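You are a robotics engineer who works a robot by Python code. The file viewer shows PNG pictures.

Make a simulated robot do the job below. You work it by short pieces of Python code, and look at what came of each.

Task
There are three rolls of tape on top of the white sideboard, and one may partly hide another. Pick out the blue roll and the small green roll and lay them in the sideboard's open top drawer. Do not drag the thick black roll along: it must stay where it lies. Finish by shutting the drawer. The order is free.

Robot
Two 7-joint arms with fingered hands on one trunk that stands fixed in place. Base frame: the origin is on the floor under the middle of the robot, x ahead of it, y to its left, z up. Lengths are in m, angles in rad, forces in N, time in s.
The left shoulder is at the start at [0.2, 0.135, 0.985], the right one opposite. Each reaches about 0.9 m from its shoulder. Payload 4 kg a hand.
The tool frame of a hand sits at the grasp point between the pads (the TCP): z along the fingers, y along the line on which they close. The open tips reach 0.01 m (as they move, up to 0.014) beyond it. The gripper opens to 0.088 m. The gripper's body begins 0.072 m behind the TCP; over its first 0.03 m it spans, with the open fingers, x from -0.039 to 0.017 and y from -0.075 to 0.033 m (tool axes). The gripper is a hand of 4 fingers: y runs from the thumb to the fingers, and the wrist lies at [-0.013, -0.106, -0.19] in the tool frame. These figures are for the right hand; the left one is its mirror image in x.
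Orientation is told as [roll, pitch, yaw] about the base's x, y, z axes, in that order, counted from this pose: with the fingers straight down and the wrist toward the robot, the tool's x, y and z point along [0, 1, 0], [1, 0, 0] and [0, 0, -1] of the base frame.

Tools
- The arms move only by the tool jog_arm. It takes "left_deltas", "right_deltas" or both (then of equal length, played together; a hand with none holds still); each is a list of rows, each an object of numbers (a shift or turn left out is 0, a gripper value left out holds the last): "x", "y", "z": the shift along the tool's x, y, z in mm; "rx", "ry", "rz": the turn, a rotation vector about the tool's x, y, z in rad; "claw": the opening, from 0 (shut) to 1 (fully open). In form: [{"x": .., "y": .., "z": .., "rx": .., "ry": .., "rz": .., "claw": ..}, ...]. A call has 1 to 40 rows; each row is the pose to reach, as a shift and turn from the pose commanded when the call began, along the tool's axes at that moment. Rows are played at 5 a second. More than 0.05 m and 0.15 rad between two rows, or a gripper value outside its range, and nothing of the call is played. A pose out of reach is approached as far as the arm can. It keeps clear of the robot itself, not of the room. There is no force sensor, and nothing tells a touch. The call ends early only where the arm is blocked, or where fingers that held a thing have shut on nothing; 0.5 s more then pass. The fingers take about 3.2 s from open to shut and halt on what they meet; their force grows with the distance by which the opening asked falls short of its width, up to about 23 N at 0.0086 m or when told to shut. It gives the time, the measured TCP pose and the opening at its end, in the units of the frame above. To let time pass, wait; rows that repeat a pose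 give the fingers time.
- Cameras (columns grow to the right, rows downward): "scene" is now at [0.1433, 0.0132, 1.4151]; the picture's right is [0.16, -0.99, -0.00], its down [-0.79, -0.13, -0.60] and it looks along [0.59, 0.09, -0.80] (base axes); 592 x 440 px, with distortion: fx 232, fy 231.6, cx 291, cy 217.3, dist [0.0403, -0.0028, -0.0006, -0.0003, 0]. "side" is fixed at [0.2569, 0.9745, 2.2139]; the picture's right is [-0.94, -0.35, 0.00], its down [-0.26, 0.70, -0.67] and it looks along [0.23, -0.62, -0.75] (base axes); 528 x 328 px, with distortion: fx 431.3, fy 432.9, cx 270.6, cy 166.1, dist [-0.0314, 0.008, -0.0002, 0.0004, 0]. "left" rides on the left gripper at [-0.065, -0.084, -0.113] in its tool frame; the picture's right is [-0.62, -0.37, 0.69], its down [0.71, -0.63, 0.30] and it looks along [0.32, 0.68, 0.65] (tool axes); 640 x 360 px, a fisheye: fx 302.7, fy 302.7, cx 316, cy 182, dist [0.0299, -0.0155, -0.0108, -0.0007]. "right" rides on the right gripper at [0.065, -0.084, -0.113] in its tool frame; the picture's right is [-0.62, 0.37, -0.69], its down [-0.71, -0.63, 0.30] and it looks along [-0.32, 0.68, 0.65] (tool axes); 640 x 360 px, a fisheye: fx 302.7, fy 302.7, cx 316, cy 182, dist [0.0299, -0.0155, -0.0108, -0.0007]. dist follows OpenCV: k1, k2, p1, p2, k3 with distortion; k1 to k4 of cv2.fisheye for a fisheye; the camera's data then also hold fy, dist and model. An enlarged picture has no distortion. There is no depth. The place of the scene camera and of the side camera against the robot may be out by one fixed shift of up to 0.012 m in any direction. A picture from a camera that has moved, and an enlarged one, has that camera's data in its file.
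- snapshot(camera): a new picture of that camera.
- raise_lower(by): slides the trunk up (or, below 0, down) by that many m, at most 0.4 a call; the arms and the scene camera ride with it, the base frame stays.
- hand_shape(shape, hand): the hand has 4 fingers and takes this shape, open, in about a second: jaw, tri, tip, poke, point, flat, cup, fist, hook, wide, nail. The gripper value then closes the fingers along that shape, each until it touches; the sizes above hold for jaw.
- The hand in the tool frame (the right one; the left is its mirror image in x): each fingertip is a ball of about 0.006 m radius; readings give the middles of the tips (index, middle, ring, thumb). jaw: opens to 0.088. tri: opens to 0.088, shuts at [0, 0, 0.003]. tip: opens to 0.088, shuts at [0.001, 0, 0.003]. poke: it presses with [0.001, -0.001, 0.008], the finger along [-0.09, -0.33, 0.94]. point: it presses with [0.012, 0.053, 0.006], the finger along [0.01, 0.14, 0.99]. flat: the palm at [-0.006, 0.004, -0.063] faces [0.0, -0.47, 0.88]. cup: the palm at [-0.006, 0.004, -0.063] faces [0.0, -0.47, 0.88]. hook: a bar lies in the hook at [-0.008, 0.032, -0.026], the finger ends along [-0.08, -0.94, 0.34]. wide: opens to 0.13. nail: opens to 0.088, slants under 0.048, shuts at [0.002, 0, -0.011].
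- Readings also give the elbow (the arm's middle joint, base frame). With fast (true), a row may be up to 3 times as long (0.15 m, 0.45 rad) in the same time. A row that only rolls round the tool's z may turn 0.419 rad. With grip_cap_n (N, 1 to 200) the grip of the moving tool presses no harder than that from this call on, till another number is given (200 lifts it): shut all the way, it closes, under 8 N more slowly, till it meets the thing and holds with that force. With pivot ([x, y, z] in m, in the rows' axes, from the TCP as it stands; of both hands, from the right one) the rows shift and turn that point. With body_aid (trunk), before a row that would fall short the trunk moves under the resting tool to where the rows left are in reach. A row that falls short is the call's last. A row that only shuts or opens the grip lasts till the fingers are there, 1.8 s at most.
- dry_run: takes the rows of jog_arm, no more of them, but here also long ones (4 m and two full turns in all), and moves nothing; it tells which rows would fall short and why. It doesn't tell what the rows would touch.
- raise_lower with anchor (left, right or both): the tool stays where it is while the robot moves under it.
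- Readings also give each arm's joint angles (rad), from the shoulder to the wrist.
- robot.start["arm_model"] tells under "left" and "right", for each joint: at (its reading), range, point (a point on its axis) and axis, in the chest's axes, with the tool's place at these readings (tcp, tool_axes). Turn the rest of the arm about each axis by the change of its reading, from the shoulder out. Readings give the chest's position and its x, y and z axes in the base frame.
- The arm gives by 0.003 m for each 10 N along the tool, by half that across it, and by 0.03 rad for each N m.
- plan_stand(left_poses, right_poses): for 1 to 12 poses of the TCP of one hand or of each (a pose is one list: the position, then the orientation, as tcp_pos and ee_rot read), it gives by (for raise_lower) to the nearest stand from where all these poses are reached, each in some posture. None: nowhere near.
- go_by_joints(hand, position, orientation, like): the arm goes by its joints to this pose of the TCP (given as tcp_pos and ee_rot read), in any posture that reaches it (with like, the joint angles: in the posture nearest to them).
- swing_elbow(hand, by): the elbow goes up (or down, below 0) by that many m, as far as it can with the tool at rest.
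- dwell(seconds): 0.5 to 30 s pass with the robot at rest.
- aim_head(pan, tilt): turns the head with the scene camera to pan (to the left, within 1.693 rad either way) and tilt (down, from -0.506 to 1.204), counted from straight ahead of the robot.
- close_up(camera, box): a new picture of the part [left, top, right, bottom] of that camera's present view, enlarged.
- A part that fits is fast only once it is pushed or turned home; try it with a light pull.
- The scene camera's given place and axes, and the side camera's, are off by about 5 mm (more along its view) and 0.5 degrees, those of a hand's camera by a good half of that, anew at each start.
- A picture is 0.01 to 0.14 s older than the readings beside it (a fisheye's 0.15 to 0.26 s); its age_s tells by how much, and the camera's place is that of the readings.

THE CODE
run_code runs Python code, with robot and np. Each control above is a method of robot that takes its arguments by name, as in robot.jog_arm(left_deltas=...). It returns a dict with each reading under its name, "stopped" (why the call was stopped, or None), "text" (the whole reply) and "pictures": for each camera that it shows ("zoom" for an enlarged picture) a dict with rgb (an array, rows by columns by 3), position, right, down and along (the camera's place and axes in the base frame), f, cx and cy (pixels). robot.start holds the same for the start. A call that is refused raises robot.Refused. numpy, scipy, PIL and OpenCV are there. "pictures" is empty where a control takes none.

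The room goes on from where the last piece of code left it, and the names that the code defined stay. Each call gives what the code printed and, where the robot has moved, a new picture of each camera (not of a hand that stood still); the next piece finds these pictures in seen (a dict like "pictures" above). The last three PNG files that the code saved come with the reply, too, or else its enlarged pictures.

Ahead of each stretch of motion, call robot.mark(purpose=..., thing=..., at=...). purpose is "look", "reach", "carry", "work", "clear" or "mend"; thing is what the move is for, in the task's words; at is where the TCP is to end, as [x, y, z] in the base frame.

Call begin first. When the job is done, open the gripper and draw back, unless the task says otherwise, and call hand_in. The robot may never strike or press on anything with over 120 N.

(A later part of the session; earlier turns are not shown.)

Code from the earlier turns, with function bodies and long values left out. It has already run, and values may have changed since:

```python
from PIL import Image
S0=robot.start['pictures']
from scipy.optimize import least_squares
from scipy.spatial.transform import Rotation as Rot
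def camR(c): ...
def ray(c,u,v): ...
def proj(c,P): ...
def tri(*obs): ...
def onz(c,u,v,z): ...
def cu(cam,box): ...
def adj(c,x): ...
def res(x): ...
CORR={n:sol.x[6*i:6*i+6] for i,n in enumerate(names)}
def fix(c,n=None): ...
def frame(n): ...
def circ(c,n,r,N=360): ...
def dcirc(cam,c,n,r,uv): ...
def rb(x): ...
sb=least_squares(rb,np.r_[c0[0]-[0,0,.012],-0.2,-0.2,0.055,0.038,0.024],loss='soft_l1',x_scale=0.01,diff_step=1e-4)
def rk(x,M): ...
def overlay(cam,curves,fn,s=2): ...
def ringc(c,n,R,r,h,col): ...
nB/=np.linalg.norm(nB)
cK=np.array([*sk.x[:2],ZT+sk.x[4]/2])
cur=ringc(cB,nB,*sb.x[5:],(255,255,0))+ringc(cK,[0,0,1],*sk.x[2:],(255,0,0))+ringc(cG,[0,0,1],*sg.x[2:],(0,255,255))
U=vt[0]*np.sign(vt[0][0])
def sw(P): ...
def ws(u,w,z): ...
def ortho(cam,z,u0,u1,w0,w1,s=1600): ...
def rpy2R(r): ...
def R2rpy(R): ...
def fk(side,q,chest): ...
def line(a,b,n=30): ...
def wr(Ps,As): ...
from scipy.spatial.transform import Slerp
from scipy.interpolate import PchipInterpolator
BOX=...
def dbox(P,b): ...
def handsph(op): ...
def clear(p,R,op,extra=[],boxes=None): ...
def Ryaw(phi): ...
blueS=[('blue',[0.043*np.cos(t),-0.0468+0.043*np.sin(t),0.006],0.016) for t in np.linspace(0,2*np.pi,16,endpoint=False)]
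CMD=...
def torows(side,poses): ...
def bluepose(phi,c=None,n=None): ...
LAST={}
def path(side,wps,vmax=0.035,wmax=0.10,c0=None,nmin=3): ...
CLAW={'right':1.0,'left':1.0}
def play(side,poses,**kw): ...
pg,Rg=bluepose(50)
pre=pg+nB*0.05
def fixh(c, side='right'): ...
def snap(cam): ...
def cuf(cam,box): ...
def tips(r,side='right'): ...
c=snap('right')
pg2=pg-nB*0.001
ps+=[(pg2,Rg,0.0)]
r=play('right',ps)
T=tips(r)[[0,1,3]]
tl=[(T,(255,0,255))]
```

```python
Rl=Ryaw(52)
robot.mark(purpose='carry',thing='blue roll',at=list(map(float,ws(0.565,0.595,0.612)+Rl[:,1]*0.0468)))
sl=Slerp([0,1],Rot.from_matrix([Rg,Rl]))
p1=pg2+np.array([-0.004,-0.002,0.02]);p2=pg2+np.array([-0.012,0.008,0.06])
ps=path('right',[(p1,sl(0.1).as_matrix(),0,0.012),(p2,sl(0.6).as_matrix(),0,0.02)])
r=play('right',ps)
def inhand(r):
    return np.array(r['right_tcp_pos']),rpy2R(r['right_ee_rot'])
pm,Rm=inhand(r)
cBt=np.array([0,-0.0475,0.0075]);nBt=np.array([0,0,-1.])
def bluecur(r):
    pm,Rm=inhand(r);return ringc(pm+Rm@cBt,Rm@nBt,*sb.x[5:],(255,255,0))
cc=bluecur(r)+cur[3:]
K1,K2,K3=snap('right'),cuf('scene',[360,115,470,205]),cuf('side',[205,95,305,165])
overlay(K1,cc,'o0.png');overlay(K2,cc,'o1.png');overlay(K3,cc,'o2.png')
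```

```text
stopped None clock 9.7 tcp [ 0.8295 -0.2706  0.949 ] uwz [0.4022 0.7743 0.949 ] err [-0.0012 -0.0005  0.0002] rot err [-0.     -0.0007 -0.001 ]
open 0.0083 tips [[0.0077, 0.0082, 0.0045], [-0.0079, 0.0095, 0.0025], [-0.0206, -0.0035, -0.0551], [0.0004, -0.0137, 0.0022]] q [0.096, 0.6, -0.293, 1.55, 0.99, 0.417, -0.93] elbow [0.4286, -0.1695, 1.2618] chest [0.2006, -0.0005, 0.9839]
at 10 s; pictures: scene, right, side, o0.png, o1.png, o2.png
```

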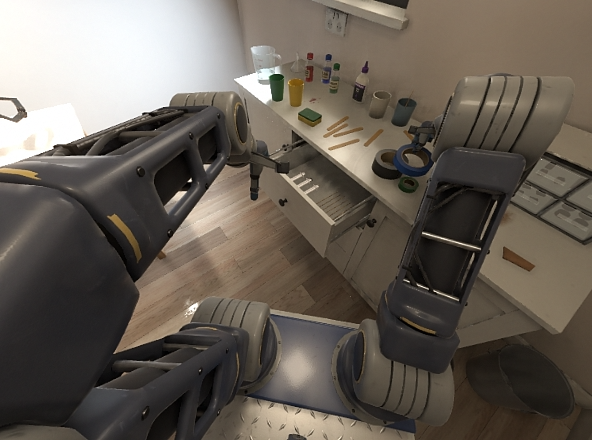

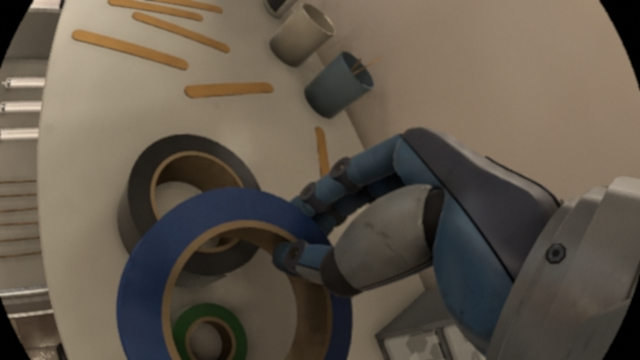

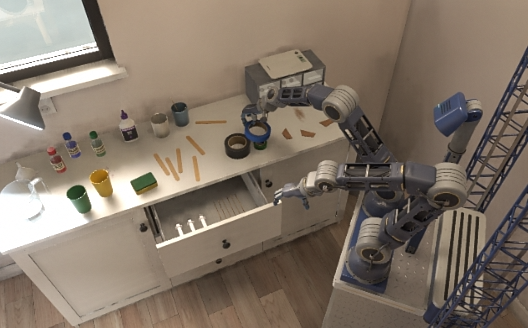

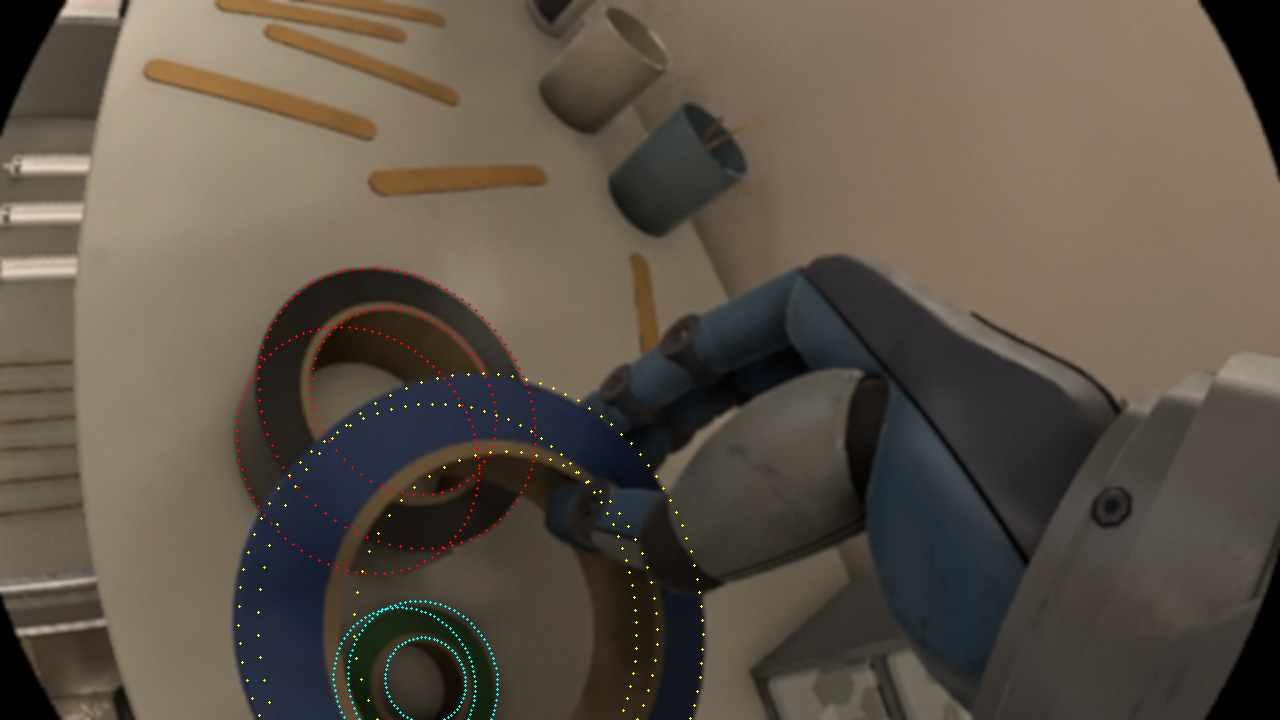

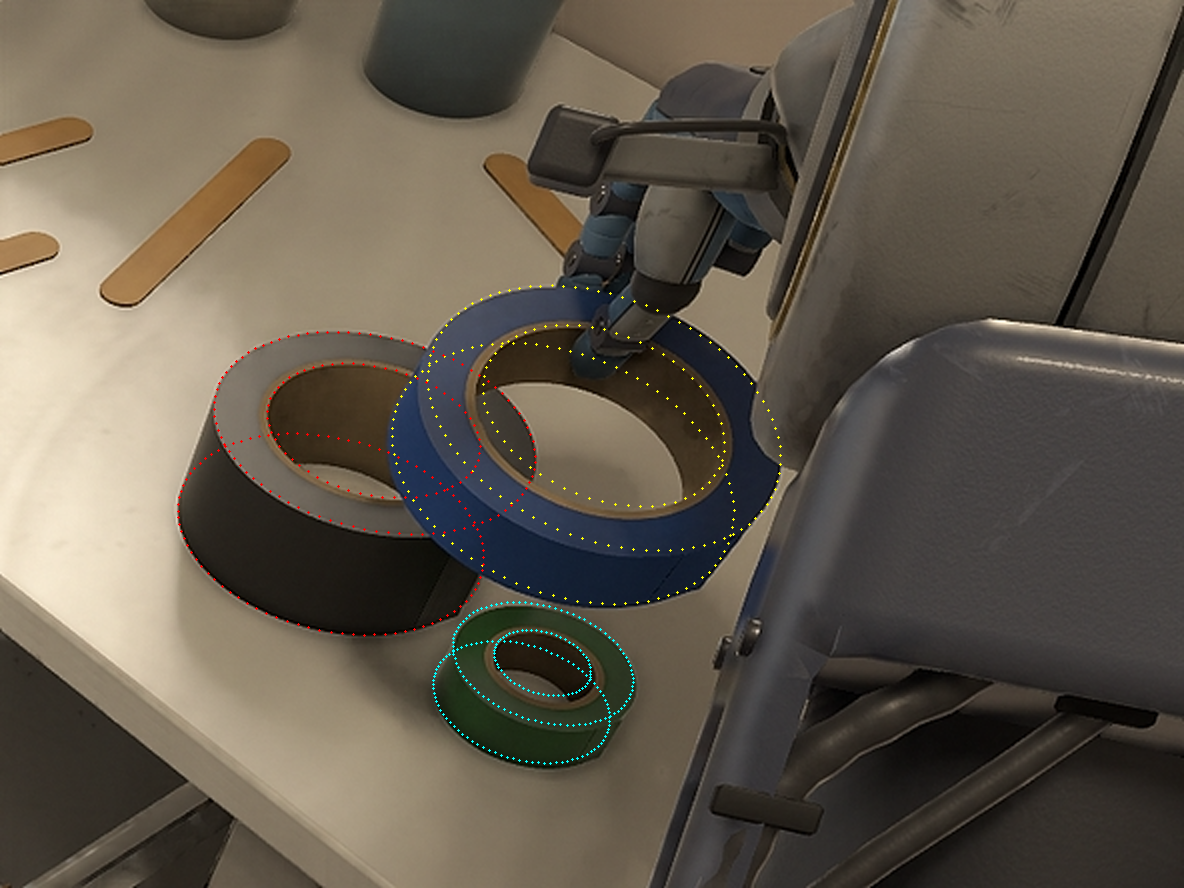

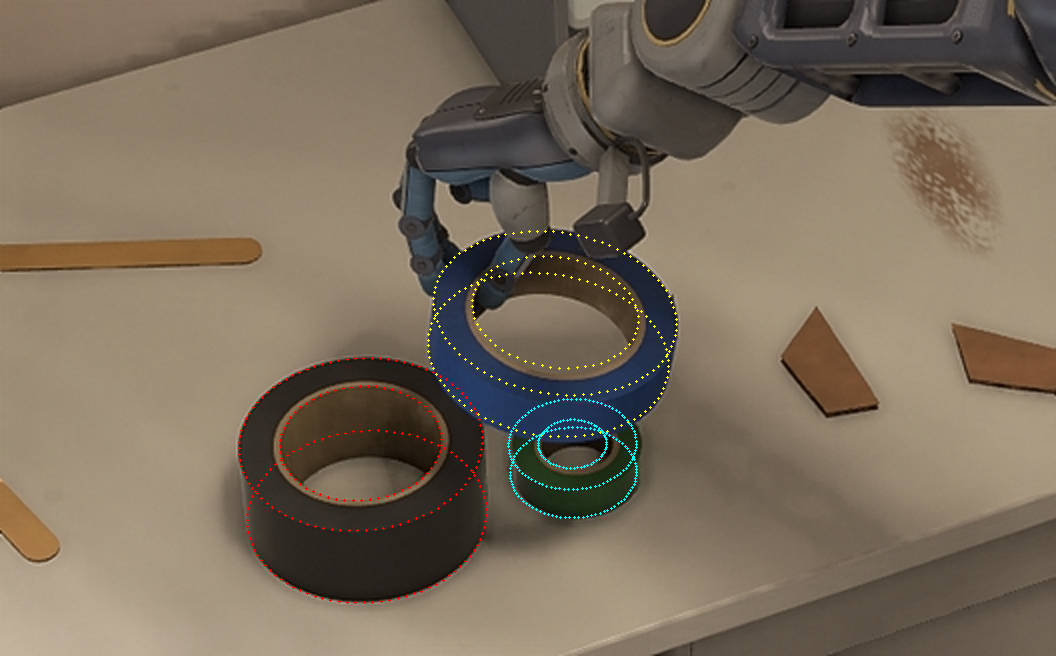

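```python
def tcp_for(c,R,ct): return c-R@ct
pa=tcp_for(ws(0.555,0.556,0.85),Rl,cBt)
pmid=tcp_for(ws(0.50,0.585,0.925),Rl,cBt)
ps=path('right',[(pmid,Rl,0,0.032),(pa,Rl,0,0.028)])
for p,R,c in ps: print(sw(p),clear(p,R,0.015,blueS)[:2])
print(robot.dry_run(right_deltas=torows('right',ps))['text'])
r=play('right',ps)
K1=snap('right')
Image.fromarray(ortho(K1,0.59,0.35,0.95,0.40,0.85)).save('o0.png')
cc=bluecur(r)
overlay(K1,cc,'o1.png');overlay(cuf('side',[170,130,310,240]),cc,'o2.png')
```

```text
[0.4093 0.7658 0.9488] [(0.0952, 'top', 'blue'), (0.1155, 'carc', 'blue')]
[0.4234 0.745  0.9484] [(0.0961, 'top', 'blue'), (0.1164, 'carc', 'blue')]
[0.4451 0.7143 0.9472] [(0.0967, 'top', 'blue'), (0.117, 'carc', 'blue')]
[0.4658 0.6868 0.9452] [(0.0967, 'top', 'blue'), (0.1172, 'carc', 'blue')]
[0.4856 0.6629 0.9423] [(0.0964, 'top', 'blue'), (0.1172, 'rail', 'blue')]
[0.5046 0.6429 0.9387] [(0.095, 'top', 'blue'), (0.1165, 'rail', 'blue')]
[0.5227 0.6271 0.9343] [(0.0931, 'top', 'blue'), (0.1157, 'rail', 'blue')]
[0.54   0.6152 0.9266] [(0.0884, 'top', 'blue'), (0.1121, 'rail', 'blue')]
[0.5562 0.605  0.9082] [(0.0748, 'top', 'blue'), (0.0992, 'rail', 'blue')]
[0.5714 0.5973 0.8825] [(0.0559, 'top', 'ftip'), (0.0803, 'rail', 'ftip')]
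[0.5806 0.5942 0.8648] [(0.0421, 'top', 'ftip'), (0.0667, 'rail', 'ftip')]
[0.5842 0.5934 0.8575] [(0.037, 'top', 'ftip'), (0.0615, 'rail', 'ftip')]
every row is in reach
right fingertips at the last pose, as now bent (base frame): [[0.84, -0.008, 0.855], [0.839, -0.023, 0.856], [0.824, -0.034, 0.914], [0.817, -0.012, 0.857]]
stopped None clock 12.6 tcp [ 0.832  -0.0132  0.8593] uwz [0.5844 0.5924 0.8593] err [-0.0006  0.0008  0.0018] rot err [-0.0045 -0.0034 -0.0038]
open 0.0084 tips [[0.0064, 0.0084, 0.0029], [-0.0084, 0.0104, 0.0035], [-0.0212, -0.0032, -0.0553], [-0.0019, -0.0143, 0.0016]] q [-0.644, 0.833, -0.649, 1.541, 0.66, 0.316, -0.12] elbow [0.444, 0.0188, 1.205] chest [0.2006, -0.0002, 0.9842]
at 13 s; pictures: scene, right, side, o0.png, o1.png, o2.png
```

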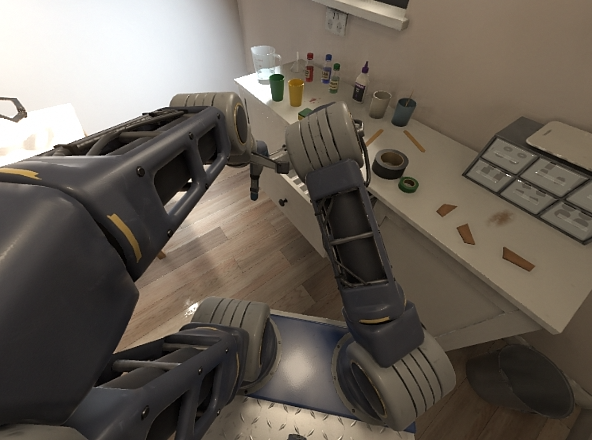

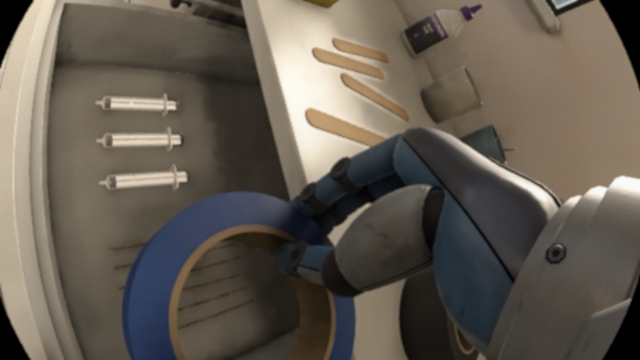

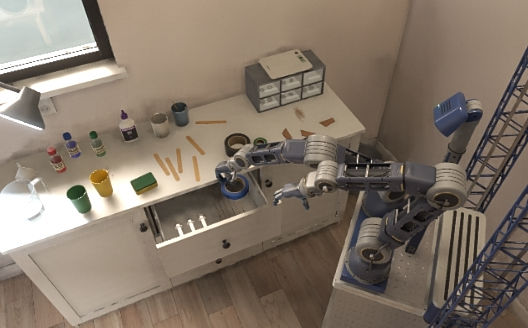

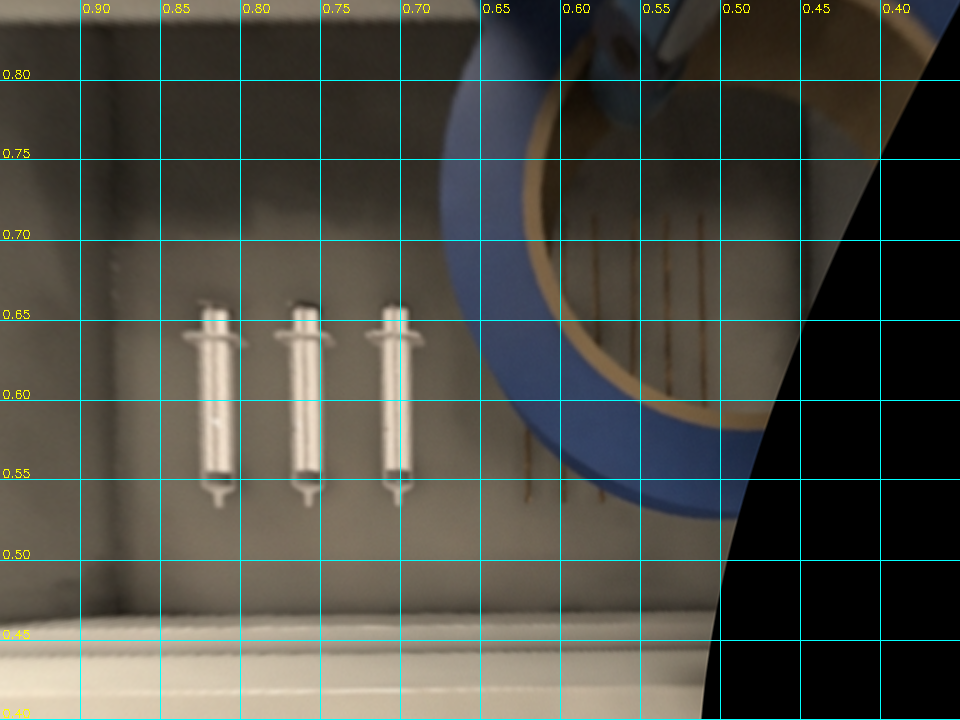

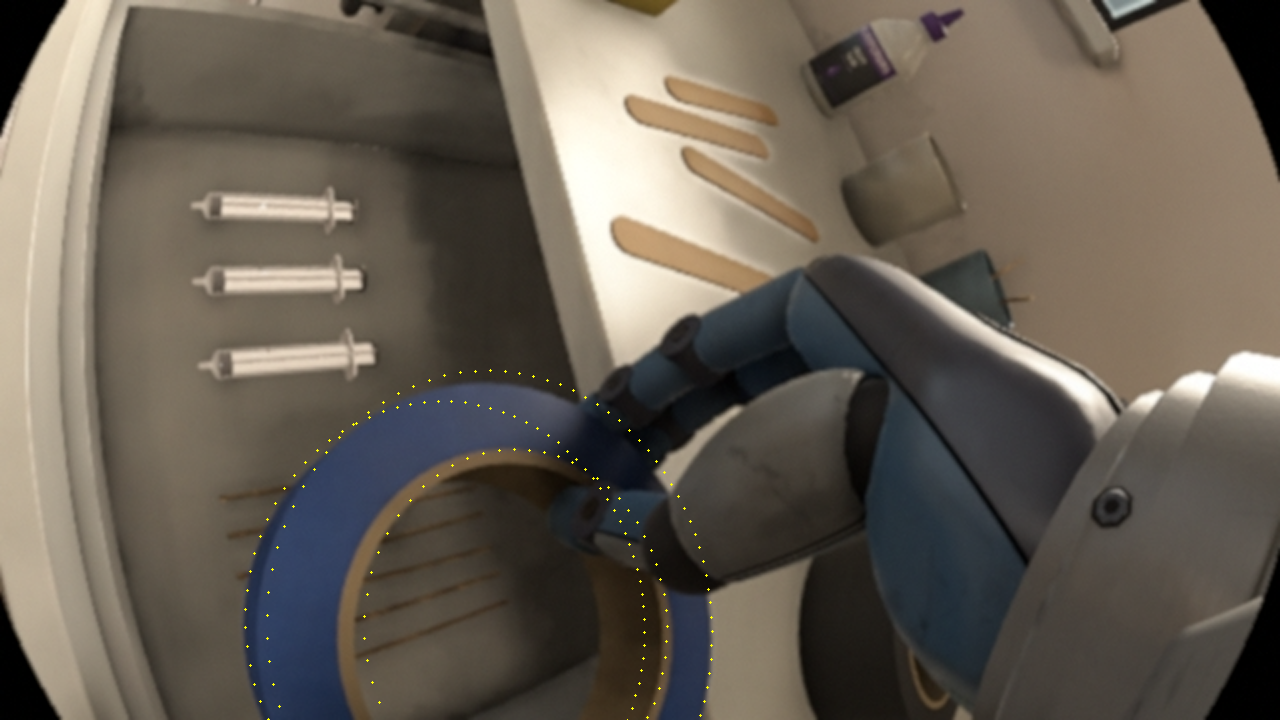

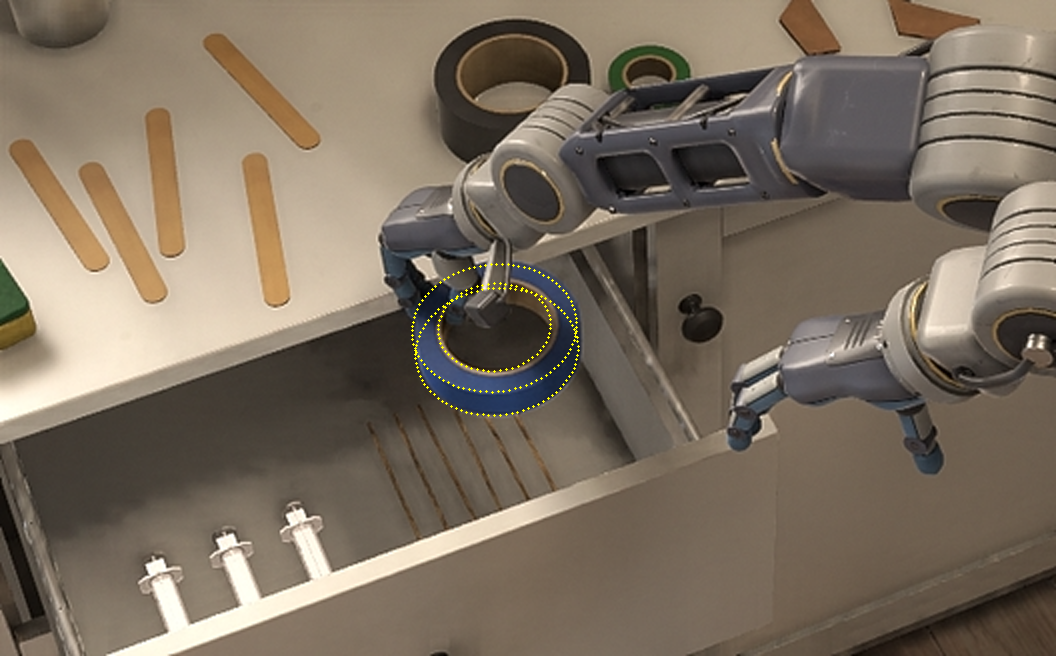

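```python
BOX['inner']=([0.425,0.462,0.575],[0.885,0.474,0.72])
def armclear(r,side='right',boxes=None):
    p,R,Ps,As=fk(side,r[side+'_joint angles'],np.array(r['chest position']))
    t=np.linspace(0,1.4,15);P=sw(Ps[5]+np.outer(t,Ps[4]-Ps[5]));rad=np.where(t<0.6,0.04,0.055)
    return sorted([(round(float((dbox(P,b)-rad).min()),4),k) for k,b in (boxes or BOX).items()])[:3]
wp=[(tcp_for(ws(0.552,0.560,0.76),Rl,cBt),Rl,0,0.026),(tcp_for(ws(0.549,0.592,0.70),Rl,cBt),Rl,0,0.026),(tcp_for(ws(0.548,0.600,0.64),Rl,cBt),Rl,0,0.022)]
ps=path('right',wp)
for p,R,c in ps: print(sw(p),clear(p,R,0.015,blueS)[:3])
print(clear(tcp_for(ws(0.548,0.600,0.606),Rl,cBt),Rl,0.04,blueS)[:3])
ok=min(clear(p,R,0.015,blueS)[0][0] for p,R,c in ps)>0.015
print(robot.dry_run(right_deltas=torows('right',ps))['text'])
if ok:
    r=play('right',ps);print(armclear(r))
    K1=snap('right');K3=cuf('side',[180,150,300,240])
    cc=bluecur(r)
    overlay(K1,cc,'o1.png');overlay(K3,cc,'o2.png')
    Image.fromarray(ortho(K1,0.5915,0.45,0.90,0.45,0.85,s=2000)).save('o0.png')
```

```text
[0.5841 0.5935 0.8503] [(0.032, 'top', 'ftip'), (0.0561, 'rail', 'ftip'), (0.0584, 'front', 'blue')]
[0.5836 0.5937 0.8331] [(0.0237, 'top', 'ftip'), (0.0449, 'rail', 'ftip'), (0.0474, 'front', 'blue')]
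[0.5827 0.5947 0.8067] [(0.0131, 'top', 'fing'), (0.0357, 'rail', 'ftip'), (0.038, 'front', 'blue')]
[0.5818 0.5963 0.7812] [(0.0051, 'top', 'fing'), (0.0211, 'rail', 'fing'), (0.0387, 'front', 'blue')]
[0.5807 0.6003 0.7568] [(-0.0009, 'top', 'fing'), (0.0151, 'rail', 'fing'), (0.04, 'inner', 'blue')]
[0.5794 0.615  0.7336] [(-0.0106, 'top', 'palm'), (-0.0017, 'rail', 'fing'), (0.0459, 'inner', 'blue')]
[0.5783 0.6285 0.711 ] [(-0.0129, 'top', 'palm'), (-0.0101, 'rail', 'palm'), (0.0448, 'front', 'cam')]
[0.5778 0.6332 0.6886] [(-0.0021, 'rail', 'palm'), (0.0001, 'top', 'palm'), (0.0382, 'front', 'cam')]
[0.5774 0.6364 0.6667] [(0.0119, 'rail', 'palm'), (0.0158, 'top', 'l7'), (0.0384, 'front', 'cam')]
[0.5773 0.6373 0.6531] [(0.0162, 'top', 'l7'), (0.0229, 'rail', 'palm'), (0.0394, 'front', 'cam')]
[0.5772 0.6374 0.6475] [(0.0175, 'top', 'l7'), (0.0279, 'rail', 'palm'), (0.0395, 'front', 'cam')]
[(0.0292, 'top', 'l6'), (0.0296, 'inner', 'cam'), (0.0373, 'sideR', 'wrist')]
every row is in reach
right fingertips at the last pose, as now bent (base frame): [[0.866, -0.045, 0.646], [0.866, -0.06, 0.646], [0.851, -0.071, 0.704], [0.843, -0.05, 0.647]]
at 13 s; pictures: scene, side
```

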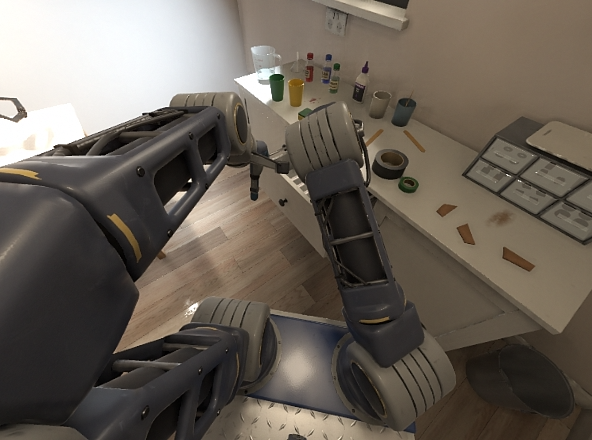

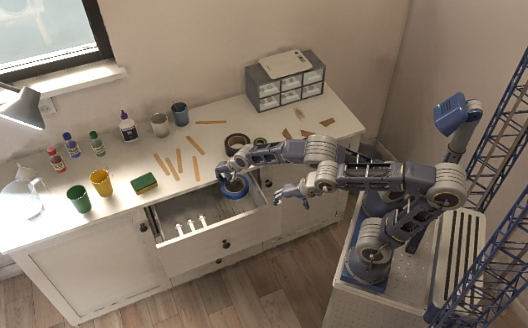

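```python
def Rpose(phi,pitch=0): return Rot.from_rotvec(U*np.radians(pitch)).as_matrix()@Ryaw(phi)
print(sw(Rpose(50,10)@np.array([0,0,-1.])))
for phi,pit in ((52,0),(35,0),(20,0),(65,0),(52,8),(35,8)):
    R=Rpose(phi,pit);out=[]
    for z in np.arange(0.84,0.60,-0.02):
        b=max((clear(ws(0.58,w,z),R,0.03,blueS)[0][0],round(w,3)) for w in np.arange(0.54,0.68,0.003))
        out.append(f'{z:.2f}:{b[1]:.3f}({b[0]*1000:.0f})')
    print(phi,pit,' '.join(out))
```

```text
[-0.      0.1736  0.9848]
52 0 0.84:0.573(37) 0.82:0.582(28) 0.80:0.579(21) 0.78:0.579(19) 0.76:0.579(20) 0.74:0.582(16) 0.72:0.588(17) 0.70:0.597(15) 0.68:0.615(16) 0.66:0.624(25) 0.64:0.627(29) 0.62:0.636(29)
35 0 0.84:0.570(42) 0.82:0.576(34) 0.80:0.573(26) 0.78:0.573(26) 0.76:0.573(26) 0.74:0.579(22) 0.72:0.582(23) 0.70:0.597(17) 0.68:0.609(18) 0.66:0.615(22) 0.64:0.618(24) 0.62:0.621(22)
20 0 0.84:0.564(45) 0.82:0.570(37) 0.80:0.570(33) 0.78:0.570(33) 0.76:0.570(33) 0.74:0.576(28) 0.72:0.579(28) 0.70:0.591(23) 0.68:0.600(21) 0.66:0.600(21) 0.64:0.600(21) 0.62:0.606(18)
65 0 0.84:0.579(36) 0.82:0.585(28) 0.80:0.582(19) 0.78:0.582(17) 0.76:0.582(18) 0.74:0.585(13) 0.72:0.591(14) 0.70:0.597(16) 0.68:0.612(18) 0.66:0.624(27) 0.64:0.630(34) 0.62:0.639(36)
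52 8 0.84:0.567(44) 0.82:0.573(29) 0.80:0.576(19) 0.78:0.576(17) 0.76:0.576(16) 0.74:0.576(17) 0.72:0.582(13) 0.70:0.588(18) 0.68:0.597(24) 0.66:0.606(26) 0.64:0.609(28) 0.62:0.612(29)
35 8 0.84:0.564(46) 0.82:0.570(33) 0.80:0.570(25) 0.78:0.570(23) 0.76:0.570(23) 0.74:0.573(21) 0.72:0.579(18) 0.70:0.582(23) 0.68:0.594(24) 0.66:0.597(21) 0.64:0.597(23) 0.62:0.597(23)
at 13 s; pictures: none, as the robot has not moved
```

```python
Rb=Ryaw(24);uB=0.589
robot.mark(purpose='carry',thing='blue roll',at=list(map(float,ws(uB,0.608,0.615))))
wp=[(ws(uB-0.002,0.574,0.815),Ryaw(35),0,0.02),(ws(uB,0.572,0.76),Rb,0,0.024),(ws(uB,0.580,0.72),Rb,0,0.024),(ws(uB,0.601,0.68),Rb,0,0.022),(ws(uB,0.606,0.64),Rb,0,0.02)]
ps=path('right',wp)
for p,R,c in ps: print(sw(p),clear(p,R,0.015,blueS)[:3])
print(clear(ws(uB,0.608,0.615),Rb,0.04,blueS)[:4])
ok=min(clear(p,R,0.015,blueS)[0][0] for p,R,c in ps)>0.015
print(robot.dry_run(right_deltas=torows('right',ps))['text'])
if ok:
    r=play('right',ps);print(armclear(r))
    K1=snap('right');K3=cuf('side',[180,150,300,240]);K4=cuf('left',[380,0,560,140])
    cc=bluecur(r)
    overlay(K1,cc,'o1.png');overlay(K3,cc,'o2.png');overlay(K4,cc,'o0.png',s=1.5)
```

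```text
[0.5845 0.5911 0.8552] [(0.0368, 'top', 'ftip'), (0.0608, 'front', 'blue'), (0.0611, 'rail', 'ftip')]
[0.585  0.5857 0.8486] [(0.0364, 'top', 'ftip'), (0.0534, 'front', 'blue'), (0.0598, 'rail', 'ftip')]
[0.5859 0.5788 0.8353] [(0.037, 'top', 'ftip'), (0.0413, 'front', 'blue'), (0.0575, 'rail', 'ftip')]
[0.5868 0.5745 0.8197] [(0.0319, 'front', 'blue'), (0.0372, 'top', 'fing'), (0.0553, 'rail', 'ftip')]
[0.5877 0.5731 0.8008] [(0.0282, 'front', 'blue'), (0.0307, 'top', 'fing'), (0.0515, 'rail', 'fing')]
[0.5887 0.5722 0.7771] [(0.0299, 'front', 'blue'), (0.0311, 'top', 'fing'), (0.0454, 'inner', 'blue')]
[0.589  0.5723 0.7539] [(0.0298, 'inner', 'blue'), (0.0308, 'top', 'fing'), (0.0323, 'front', 'blue')]
[0.589  0.5767 0.7314] [(0.025, 'inner', 'blue'), (0.0273, 'top', 'fing'), (0.0367, 'front', 'blue')]
[0.589  0.5838 0.7112] [(0.0246, 'top', 'palm'), (0.0254, 'front', 'cam'), (0.0318, 'inner', 'blue')]
[0.589  0.5952 0.6932] [(0.0192, 'front', 'cam'), (0.0224, 'top', 'palm'), (0.0279, 'rail', 'palm')]
[0.589  0.602  0.6751] [(0.0188, 'front', 'cam'), (0.0233, 'top', 'l7'), (0.0303, 'rail', 'palm')]
[0.589  0.605  0.6566] [(0.0209, 'top', 'l7'), (0.0215, 'front', 'cam'), (0.0343, 'rail', 'l7')]
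[0.589  0.6059 0.6449] [(0.0219, 'top', 'l6'), (0.0224, 'front', 'cam'), (0.0335, 'rail', 'l7')]
[0.589 0.606 0.64 ] [(0.0218, 'top', 'l6'), (0.0225, 'front', 'cam'), (0.0307, 'inner', 'cam')]
[(0.0162, 'inner', 'cam'), (0.0235, 'top', 'l6'), (0.0245, 'front', 'cam'), (0.0282, 'sideR', 'wrist')]
every row is in reach
right fingertips at the last pose, as now bent (base frame): [[0.848, -0.011, 0.639], [0.855, -0.024, 0.639], [0.848, -0.04, 0.697], [0.831, -0.026, 0.64]]
stopped None clock 15.6 tcp [ 0.8423 -0.0184  0.6417] uwz [0.5881 0.6033 0.6417] err [-0.0025  0.0013  0.0017] rot err [0.005  0.0008 0.0015]
open 0.0084 tips [[0.0064, 0.0084, 0.0029], [-0.0092, 0.0101, 0.003], [-0.0212, -0.0032, -0.0553], [-0.0007, -0.0141, 0.0023]] q [0.054, 1.218, 0.279, 1.382, 0.407, -0.061, -0.81] elbow [0.5501, -0.1445, 1.0758] chest [0.2023, -0.0005, 0.9842]
[(0.0363, 'top'), (0.055, 'rail'), (0.0585, 'sideR')]
at 16 s; pictures: scene, right, side, o1.png, o2.png, o0.png
```

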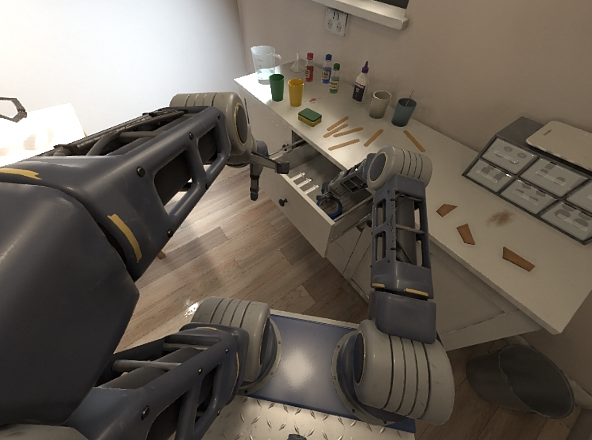

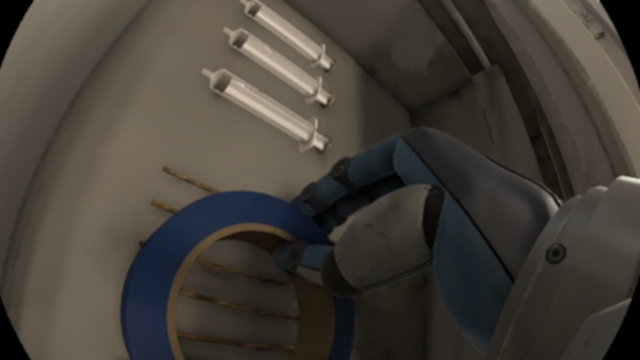

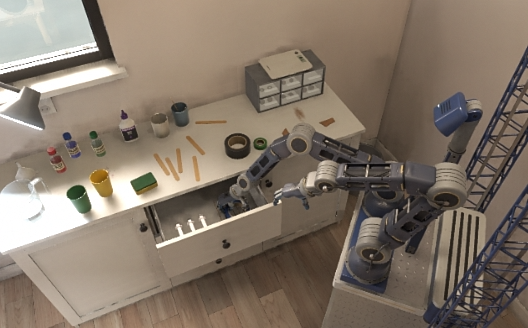

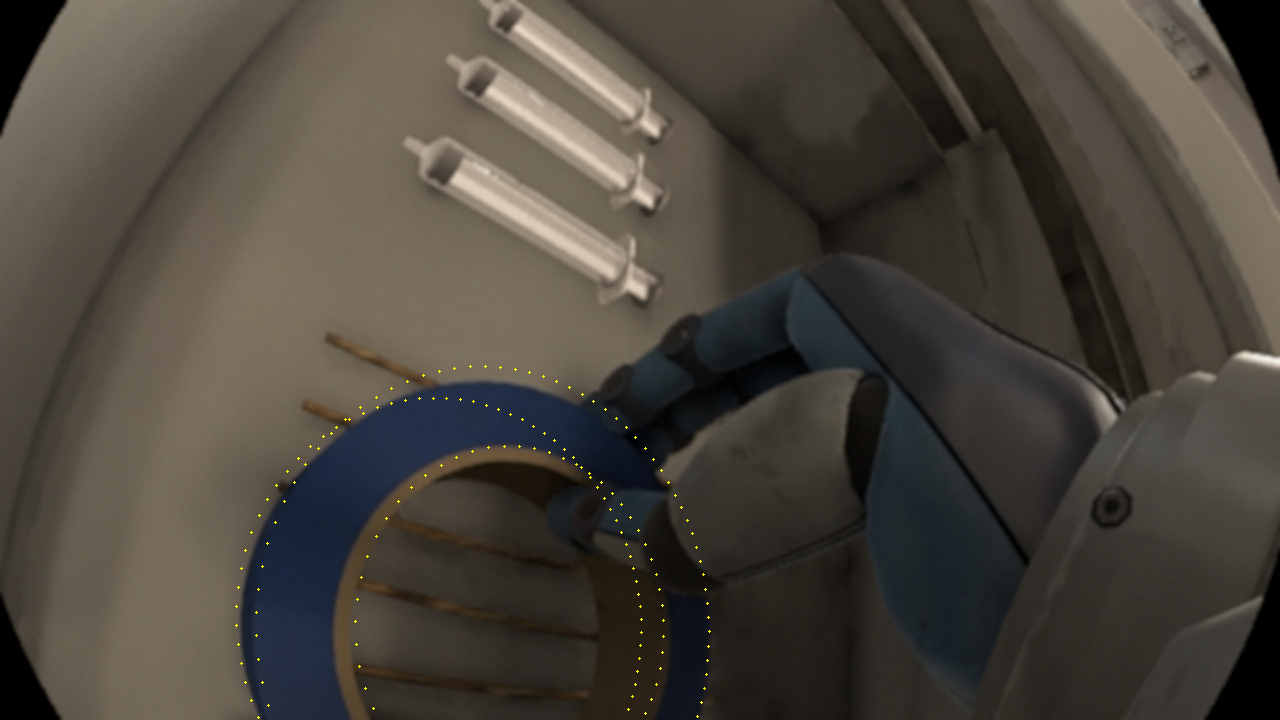

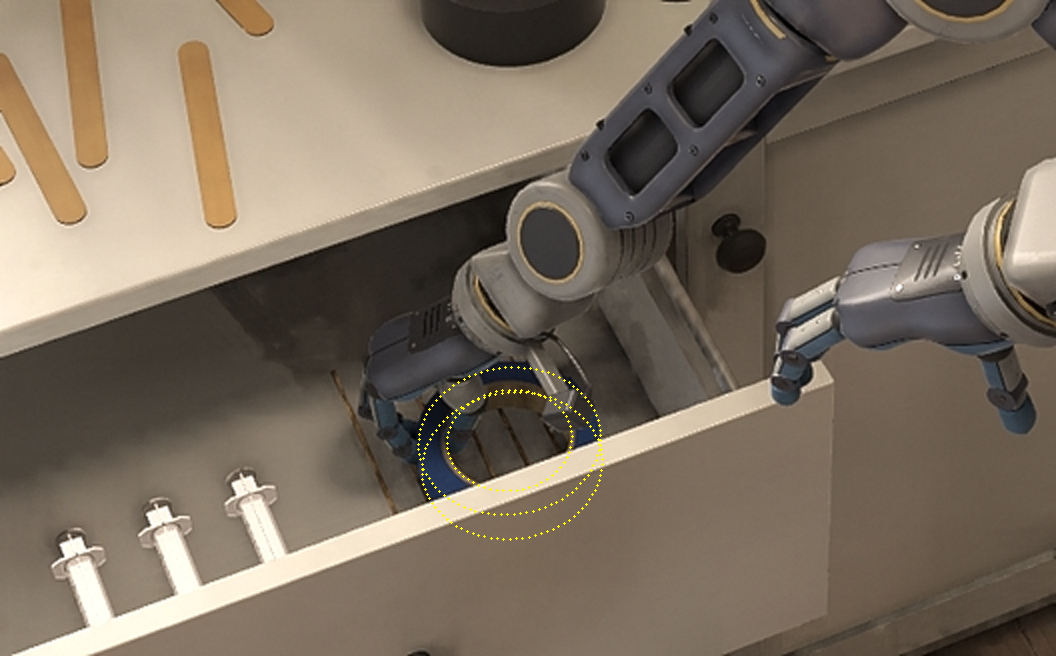

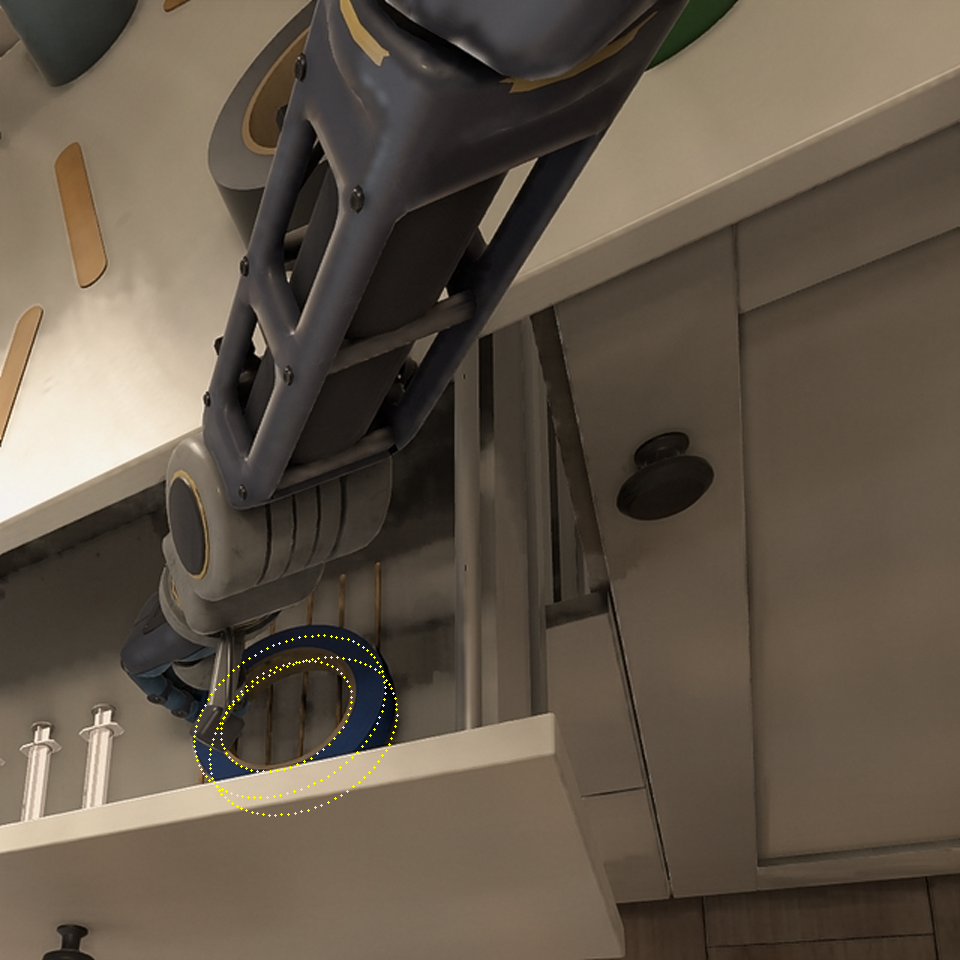

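```python
def sc(l,s): return [((u+.5)/s-.5,(v+.5)/s-.5) for u,v in l]
M={'to':[(K1,sc([(490,381),(400,400),(320,455),(258,620),(570,398),(650,465),(706,650)],2)),(K4,sc([(320,625),(365,642),(386,690),(270,636),(214,770)],1.5)),(K3,sc([(418,440),(592,415)],2))],
'ti':[(K1,sc([(510,461),(420,490),(348,640),(660,660)],2)),(K4,sc([(352,690),(310,650),(275,767),(325,742)],1.5))]}
pm,Rm=inhand(r)
def rb2(x):
    c=x[:3];n=np.array([x[3],x[4],1.]);n/=np.linalg.norm(n);R,h=0.0555,0.025;o=[]
    for cam,uv in M['to']: o+=dcirc(cam,c+n*h/2,n,R,uv)
    for cam,uv in M['ti']: o+=dcirc(cam,c+n*h/2,n,x[5],uv)
    return np.array(o)
s2=least_squares(rb2,np.r_[pm+Rm@cBt,0.01,0.01,0.039],loss='soft_l1',x_scale=0.01,diff_step=1e-4)
print(sw(s2.x[:3]),sw([s2.x[3],s2.x[4],1]),s2.x[5],s2.fun.std(),Rm.T@(s2.x[:3]-pm))
print('skewer near end',sw(onz(K1,163,168,0.5915)), 'far end',sw(onz(K3,166,185,0.5915)))
print('syr end',sw(tri((K1,327,145),(K3,120.5,238),(K4,69,473))[0]))
for u,v in sc([(400,522),(570,567),(365,584),(595,636),(360,670),(585,694)],2): print(sw(onz(K1,u,v,0.5915)))
```

```text
[0.5432 0.5863 0.6319] [ 0.0291 -0.0531  1.    ] 0.0373659062332566 2.860287972583058 [-0.0026 -0.0479  0.0098]
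skewer near end [0.6133 0.5363 0.5915] far end [0.6175 0.7205 0.5915]
syr end [0.698  0.6606 0.5959]
[0.5699 0.5722 0.5915]
[0.571  0.6331 0.5915]
[0.5504 0.5658 0.5915]
[0.5495 0.6468 0.5915]
[0.5273 0.5687 0.5915]
[0.5295 0.645  0.5915]
at 16 s; pictures: none, as the robot has not moved
```

```python
pB=ws(uB,0.610,0.613)
ps=path('right',[(pB,Rb,0,0.010)])
r=play('right',ps)
Image.fromarray(snap('right')['rgb']).save('o0.png')
robot.mark(purpose='clear',thing='blue roll',at=list(map(float,ws(0.57,0.575,0.87))))
r=play('right',[(pB,Rb,0.42)])
K1=snap('right');K3=cuf('side',[180,150,300,240]);K4=cuf('left',[380,0,560,140])
cBd=ws(0.543,0.590,0.6055)
cc=ringc(cBd,[0,0,1],0.0555,0.038,0.025,(255,255,0))
overlay(K1,cc,'o1.png');overlay(K4,cc,'o2.png',s=1.5)
```

```text
stopped None clock 16.9 tcp [ 0.8445 -0.0231  0.6148] uwz [0.5863 0.6082 0.6148] err [-0.0032 -0.0006  0.0018] rot err [0.005  0.0008 0.0015]
open 0.0084 tips [[0.0064, 0.0084, 0.0029], [-0.0092, 0.0101, 0.003], [-0.0212, -0.0032, -0.0553], [-0.0007, -0.0141, 0.0023]] q [0.065, 1.29, 0.293, 1.328, 0.384, -0.073, -0.817] elbow [0.5553, -0.1489, 1.0515] chest [0.2023, -0.0005, 0.9842]
stopped None clock 18.5 tcp [ 0.8444 -0.023   0.6152] uwz [0.5863 0.6081 0.6152] err [-0.0033 -0.0005  0.0022] rot err [0.005  0.0008 0.0015]
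open 0.0383 tips [[0.0065, 0.0236, 0.003], [-0.008, 0.025, 0.0026], [-0.0208, -0.0051, -0.0473], [0.0004, -0.0261, 0.0024]] q [0.063, 1.288, 0.291, 1.328, 0.386, -0.072, -0.817] elbow [0.5549, -0.1452, 1.0515] chest [0.2023, -0.0005, 0.9842]
at 18 s; pictures: scene, right, side, o0.png, o1.png, o2.png
```

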